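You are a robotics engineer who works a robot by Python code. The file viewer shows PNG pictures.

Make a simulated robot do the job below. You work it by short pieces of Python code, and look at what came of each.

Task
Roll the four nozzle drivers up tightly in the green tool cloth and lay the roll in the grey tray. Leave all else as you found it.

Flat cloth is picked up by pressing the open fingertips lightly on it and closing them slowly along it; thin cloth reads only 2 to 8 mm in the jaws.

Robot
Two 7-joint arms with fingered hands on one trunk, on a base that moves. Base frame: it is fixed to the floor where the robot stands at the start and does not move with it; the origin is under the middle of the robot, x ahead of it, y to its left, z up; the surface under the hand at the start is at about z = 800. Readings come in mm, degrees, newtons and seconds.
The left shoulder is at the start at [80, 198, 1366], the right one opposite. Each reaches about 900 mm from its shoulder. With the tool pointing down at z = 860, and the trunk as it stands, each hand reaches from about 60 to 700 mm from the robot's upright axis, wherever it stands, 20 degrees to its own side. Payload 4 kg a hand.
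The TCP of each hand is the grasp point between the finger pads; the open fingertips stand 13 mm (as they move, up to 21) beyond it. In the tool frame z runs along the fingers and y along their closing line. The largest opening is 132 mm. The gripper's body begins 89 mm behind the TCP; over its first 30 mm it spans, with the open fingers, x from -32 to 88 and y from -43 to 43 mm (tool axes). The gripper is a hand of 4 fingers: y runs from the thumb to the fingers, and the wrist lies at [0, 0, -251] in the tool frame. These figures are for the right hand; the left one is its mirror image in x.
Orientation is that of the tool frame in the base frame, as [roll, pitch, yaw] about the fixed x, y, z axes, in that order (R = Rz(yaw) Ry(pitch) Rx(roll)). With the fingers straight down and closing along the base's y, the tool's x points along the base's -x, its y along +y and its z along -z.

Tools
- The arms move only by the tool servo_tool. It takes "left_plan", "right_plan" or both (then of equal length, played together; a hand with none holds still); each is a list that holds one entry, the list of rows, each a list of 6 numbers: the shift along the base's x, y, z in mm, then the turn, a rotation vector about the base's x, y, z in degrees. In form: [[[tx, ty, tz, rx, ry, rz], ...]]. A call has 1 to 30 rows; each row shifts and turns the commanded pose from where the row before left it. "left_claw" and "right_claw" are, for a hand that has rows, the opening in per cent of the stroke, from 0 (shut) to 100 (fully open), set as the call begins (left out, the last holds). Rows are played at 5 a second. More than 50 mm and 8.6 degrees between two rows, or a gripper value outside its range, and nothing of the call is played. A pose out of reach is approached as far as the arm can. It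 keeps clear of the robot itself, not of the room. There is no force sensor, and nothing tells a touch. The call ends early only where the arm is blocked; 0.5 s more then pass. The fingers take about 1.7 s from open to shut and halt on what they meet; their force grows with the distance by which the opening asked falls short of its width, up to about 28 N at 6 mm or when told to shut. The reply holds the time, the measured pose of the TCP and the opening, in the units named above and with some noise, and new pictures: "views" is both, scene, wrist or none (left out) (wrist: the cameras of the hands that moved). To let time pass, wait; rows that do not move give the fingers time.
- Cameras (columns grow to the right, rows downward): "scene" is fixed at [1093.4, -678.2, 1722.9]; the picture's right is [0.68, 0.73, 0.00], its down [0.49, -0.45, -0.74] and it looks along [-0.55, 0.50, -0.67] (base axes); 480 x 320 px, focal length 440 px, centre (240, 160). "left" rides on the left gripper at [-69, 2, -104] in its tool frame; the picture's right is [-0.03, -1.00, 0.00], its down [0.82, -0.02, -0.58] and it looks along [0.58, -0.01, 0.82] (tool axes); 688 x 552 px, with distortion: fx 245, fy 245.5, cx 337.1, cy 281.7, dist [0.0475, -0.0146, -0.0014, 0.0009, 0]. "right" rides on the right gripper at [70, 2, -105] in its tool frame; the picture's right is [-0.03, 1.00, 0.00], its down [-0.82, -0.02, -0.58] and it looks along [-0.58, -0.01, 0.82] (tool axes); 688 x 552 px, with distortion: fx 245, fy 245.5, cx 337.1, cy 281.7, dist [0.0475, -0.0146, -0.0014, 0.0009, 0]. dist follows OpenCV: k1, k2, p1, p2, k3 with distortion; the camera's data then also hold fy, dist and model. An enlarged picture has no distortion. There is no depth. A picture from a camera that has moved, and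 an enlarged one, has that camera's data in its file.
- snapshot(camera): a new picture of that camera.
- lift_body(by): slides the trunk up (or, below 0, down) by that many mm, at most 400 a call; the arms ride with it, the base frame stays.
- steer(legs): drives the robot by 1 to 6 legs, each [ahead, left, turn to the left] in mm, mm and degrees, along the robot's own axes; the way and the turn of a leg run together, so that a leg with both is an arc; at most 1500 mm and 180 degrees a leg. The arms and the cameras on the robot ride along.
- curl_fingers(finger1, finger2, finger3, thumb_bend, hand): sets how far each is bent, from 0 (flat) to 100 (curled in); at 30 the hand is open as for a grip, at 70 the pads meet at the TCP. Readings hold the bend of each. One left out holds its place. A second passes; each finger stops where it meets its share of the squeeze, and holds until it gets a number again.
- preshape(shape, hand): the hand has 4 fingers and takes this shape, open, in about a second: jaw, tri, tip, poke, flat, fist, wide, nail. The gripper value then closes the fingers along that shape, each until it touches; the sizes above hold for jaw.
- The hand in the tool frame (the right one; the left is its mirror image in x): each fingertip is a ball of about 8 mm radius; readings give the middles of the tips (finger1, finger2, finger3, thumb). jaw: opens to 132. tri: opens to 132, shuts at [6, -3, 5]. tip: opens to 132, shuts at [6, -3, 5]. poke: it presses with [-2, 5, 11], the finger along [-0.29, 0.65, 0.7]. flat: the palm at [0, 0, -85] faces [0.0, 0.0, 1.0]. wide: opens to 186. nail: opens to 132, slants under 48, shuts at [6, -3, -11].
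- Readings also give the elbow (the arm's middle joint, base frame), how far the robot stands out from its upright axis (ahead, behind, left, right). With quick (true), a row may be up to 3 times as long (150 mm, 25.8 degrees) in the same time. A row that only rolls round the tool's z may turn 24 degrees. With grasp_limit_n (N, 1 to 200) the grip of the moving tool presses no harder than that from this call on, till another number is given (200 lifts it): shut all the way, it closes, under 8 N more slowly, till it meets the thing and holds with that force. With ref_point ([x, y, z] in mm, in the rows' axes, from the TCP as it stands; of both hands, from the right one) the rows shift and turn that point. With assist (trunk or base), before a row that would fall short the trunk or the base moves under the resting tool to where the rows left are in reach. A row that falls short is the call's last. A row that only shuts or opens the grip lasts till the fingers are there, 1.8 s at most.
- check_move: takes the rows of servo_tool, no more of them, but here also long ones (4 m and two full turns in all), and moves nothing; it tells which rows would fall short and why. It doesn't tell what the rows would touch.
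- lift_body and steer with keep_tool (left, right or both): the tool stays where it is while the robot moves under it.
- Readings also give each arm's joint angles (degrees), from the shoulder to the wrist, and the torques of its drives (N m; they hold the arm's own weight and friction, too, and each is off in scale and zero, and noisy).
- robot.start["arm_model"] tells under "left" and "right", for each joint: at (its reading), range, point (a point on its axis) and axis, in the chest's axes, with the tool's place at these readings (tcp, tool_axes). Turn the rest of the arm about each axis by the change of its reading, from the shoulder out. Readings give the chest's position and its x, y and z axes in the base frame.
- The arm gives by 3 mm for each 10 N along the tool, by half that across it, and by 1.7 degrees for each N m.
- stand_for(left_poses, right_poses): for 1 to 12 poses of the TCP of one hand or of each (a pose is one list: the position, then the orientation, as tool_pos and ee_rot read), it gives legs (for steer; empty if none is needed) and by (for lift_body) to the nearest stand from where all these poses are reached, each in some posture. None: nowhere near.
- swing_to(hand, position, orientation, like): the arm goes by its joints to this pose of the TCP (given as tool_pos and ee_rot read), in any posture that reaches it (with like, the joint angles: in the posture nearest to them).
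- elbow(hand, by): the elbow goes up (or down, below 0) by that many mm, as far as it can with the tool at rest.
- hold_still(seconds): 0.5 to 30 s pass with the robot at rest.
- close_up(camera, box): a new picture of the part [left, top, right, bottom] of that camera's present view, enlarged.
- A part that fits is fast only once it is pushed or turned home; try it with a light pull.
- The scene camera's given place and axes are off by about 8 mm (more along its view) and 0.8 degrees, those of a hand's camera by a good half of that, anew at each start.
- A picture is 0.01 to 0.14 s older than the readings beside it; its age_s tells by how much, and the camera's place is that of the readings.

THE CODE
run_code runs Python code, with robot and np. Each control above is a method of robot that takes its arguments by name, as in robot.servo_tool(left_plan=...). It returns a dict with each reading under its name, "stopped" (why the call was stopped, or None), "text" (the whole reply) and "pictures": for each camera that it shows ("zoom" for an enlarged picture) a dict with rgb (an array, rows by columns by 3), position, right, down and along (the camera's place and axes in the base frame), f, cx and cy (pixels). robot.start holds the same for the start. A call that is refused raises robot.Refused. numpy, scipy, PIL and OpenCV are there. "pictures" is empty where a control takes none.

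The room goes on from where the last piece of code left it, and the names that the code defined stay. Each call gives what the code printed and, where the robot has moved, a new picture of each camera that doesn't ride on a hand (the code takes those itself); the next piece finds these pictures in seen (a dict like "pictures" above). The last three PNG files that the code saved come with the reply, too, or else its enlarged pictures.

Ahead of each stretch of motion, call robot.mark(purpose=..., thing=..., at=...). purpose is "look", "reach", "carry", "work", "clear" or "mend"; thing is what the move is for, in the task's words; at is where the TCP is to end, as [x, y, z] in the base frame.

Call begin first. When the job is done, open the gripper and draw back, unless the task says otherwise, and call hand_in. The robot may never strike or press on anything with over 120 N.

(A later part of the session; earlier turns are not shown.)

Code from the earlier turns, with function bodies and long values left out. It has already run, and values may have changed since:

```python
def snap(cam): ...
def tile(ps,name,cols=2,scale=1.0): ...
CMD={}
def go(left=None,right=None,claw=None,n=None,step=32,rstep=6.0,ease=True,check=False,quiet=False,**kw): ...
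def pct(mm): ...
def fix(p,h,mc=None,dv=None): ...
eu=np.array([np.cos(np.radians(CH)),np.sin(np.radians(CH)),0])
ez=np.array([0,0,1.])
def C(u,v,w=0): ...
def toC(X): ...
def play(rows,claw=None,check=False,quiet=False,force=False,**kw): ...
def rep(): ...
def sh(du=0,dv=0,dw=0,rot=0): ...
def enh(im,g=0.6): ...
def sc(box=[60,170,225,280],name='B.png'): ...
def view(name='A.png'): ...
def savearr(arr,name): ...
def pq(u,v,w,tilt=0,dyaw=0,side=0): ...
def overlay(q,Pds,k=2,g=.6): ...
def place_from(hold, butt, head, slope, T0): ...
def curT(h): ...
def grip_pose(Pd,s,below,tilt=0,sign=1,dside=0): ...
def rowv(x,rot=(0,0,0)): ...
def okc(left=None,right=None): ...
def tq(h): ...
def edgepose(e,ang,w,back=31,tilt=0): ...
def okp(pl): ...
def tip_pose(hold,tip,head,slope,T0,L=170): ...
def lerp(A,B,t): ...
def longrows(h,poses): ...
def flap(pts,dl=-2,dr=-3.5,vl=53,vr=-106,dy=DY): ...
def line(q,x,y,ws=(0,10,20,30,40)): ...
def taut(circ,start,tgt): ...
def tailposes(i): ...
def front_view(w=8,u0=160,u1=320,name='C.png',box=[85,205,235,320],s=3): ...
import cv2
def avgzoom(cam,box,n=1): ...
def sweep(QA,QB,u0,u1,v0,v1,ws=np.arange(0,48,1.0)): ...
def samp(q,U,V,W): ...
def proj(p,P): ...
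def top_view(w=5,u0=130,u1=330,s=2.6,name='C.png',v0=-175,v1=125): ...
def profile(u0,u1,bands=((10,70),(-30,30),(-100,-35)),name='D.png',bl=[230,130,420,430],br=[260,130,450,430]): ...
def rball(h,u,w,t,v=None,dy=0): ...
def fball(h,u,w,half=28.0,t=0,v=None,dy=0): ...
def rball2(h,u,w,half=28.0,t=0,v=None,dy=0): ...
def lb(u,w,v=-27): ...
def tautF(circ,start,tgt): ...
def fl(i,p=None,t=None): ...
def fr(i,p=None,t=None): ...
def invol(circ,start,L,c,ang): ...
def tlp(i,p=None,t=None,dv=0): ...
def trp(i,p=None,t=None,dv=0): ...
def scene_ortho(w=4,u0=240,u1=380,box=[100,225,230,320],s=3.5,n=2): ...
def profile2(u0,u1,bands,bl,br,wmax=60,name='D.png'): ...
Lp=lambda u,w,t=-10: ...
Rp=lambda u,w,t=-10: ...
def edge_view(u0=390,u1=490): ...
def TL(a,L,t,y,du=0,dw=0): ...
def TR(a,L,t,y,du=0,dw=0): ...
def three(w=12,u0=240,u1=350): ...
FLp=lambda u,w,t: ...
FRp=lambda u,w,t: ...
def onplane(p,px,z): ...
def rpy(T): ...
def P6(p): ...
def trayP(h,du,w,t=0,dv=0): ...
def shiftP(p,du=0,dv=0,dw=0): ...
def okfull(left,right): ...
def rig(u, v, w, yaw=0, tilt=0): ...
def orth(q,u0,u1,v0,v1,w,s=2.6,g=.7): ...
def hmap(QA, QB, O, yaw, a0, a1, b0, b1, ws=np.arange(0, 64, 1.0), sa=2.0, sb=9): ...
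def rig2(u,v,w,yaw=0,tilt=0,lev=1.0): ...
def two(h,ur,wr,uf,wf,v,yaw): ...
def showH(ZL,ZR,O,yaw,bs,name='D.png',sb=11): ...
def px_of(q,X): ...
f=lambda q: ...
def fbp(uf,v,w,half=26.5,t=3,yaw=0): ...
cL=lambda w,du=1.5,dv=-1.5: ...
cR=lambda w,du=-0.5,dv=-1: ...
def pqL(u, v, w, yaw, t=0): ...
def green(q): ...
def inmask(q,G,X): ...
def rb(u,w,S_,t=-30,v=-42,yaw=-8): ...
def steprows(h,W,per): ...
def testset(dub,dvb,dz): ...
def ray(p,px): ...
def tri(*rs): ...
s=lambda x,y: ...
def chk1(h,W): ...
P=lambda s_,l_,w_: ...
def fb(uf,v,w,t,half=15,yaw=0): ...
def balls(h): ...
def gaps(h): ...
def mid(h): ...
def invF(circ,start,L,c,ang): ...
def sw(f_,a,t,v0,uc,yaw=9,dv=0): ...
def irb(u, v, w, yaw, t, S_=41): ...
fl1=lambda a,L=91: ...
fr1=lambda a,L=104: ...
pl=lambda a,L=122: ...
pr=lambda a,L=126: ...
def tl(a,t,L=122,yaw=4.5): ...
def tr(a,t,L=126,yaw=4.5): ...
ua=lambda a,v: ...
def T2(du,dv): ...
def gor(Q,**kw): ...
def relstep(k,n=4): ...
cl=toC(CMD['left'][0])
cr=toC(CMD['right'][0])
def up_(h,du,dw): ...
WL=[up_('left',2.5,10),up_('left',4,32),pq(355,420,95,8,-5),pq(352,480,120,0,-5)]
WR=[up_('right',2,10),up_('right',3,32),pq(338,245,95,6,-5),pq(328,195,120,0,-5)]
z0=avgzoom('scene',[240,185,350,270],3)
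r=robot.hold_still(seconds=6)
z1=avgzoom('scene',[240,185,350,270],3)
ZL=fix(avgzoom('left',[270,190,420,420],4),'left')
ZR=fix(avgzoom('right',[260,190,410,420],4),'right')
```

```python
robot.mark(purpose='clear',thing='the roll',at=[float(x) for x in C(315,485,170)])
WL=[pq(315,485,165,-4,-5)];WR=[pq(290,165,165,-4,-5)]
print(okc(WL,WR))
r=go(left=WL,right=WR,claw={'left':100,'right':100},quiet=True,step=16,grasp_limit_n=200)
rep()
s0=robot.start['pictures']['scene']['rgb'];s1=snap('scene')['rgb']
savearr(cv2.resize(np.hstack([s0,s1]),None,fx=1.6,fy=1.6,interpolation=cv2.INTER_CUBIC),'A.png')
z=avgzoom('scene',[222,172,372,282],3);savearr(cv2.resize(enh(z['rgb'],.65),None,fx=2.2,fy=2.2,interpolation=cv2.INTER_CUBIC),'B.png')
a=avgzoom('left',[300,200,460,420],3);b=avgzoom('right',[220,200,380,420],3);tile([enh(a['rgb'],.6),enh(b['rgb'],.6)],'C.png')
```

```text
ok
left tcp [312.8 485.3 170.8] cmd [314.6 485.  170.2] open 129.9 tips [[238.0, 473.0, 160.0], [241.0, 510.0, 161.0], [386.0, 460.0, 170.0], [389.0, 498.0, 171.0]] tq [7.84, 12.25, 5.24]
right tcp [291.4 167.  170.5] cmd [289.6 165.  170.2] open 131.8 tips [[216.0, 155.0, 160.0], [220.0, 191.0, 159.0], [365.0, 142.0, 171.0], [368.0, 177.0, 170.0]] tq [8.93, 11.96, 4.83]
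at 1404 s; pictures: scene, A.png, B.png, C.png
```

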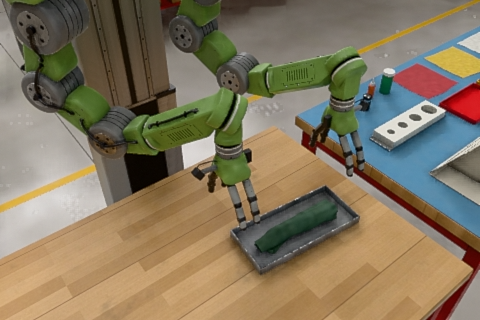

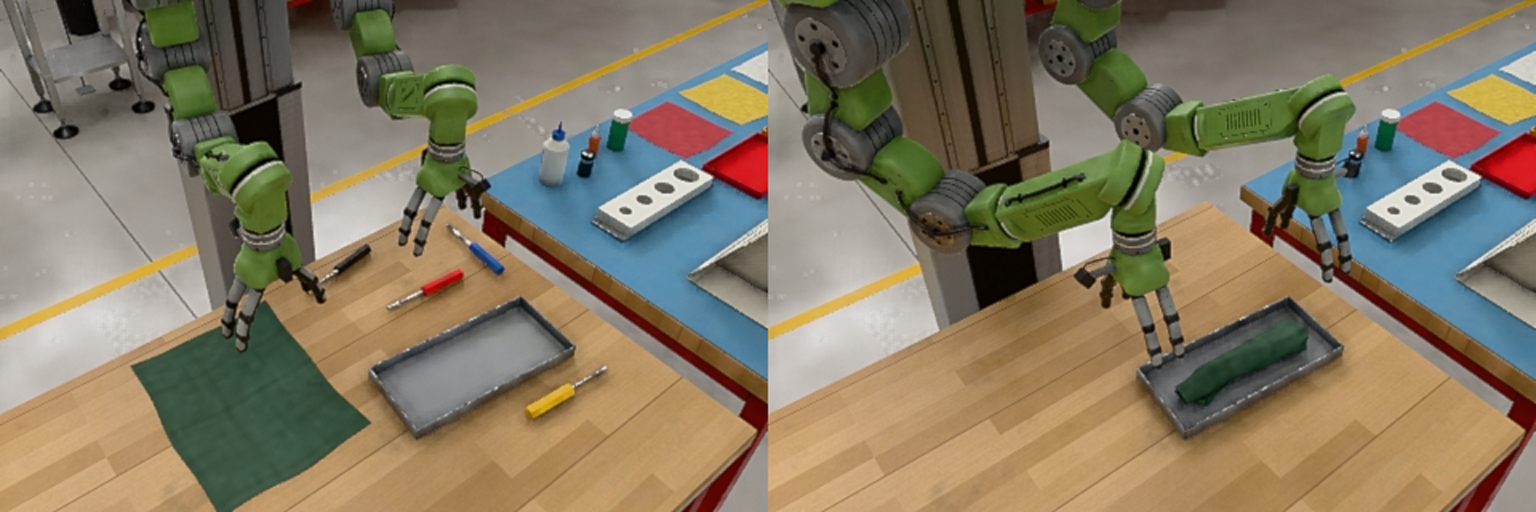

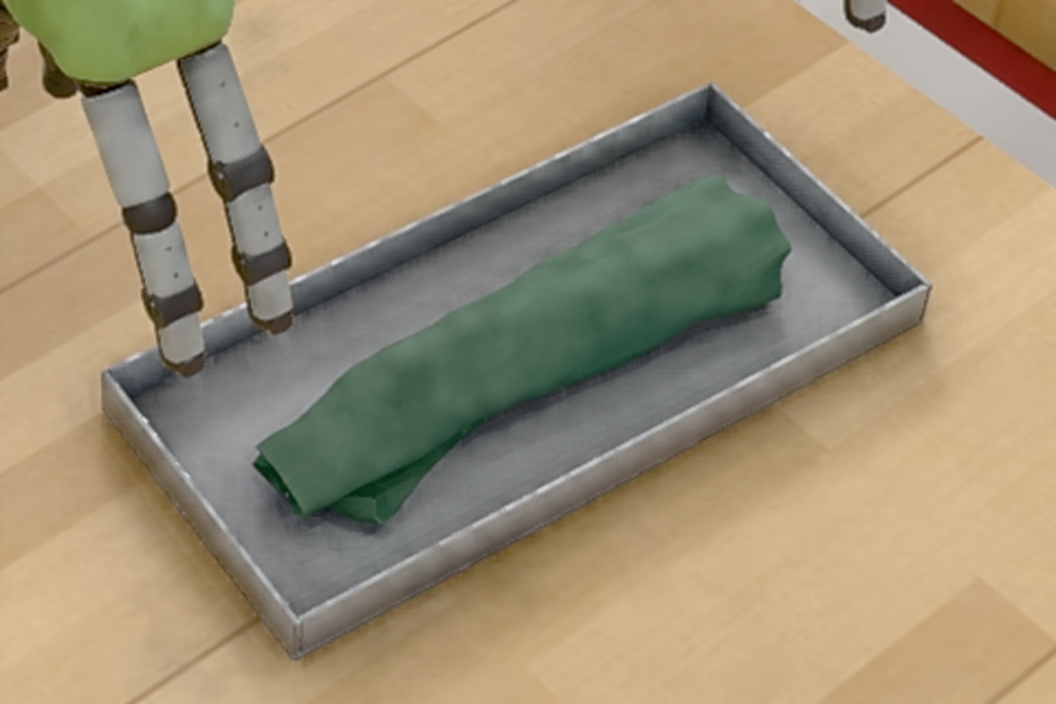

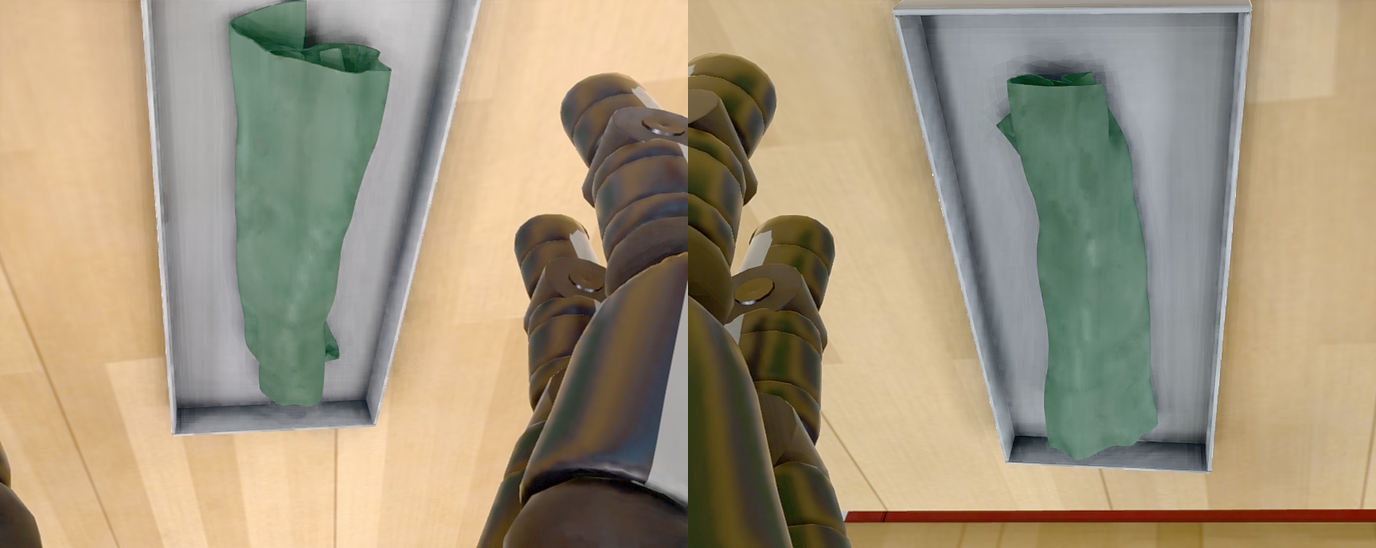

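Request:
hand_in()

```text
Handed in.
```

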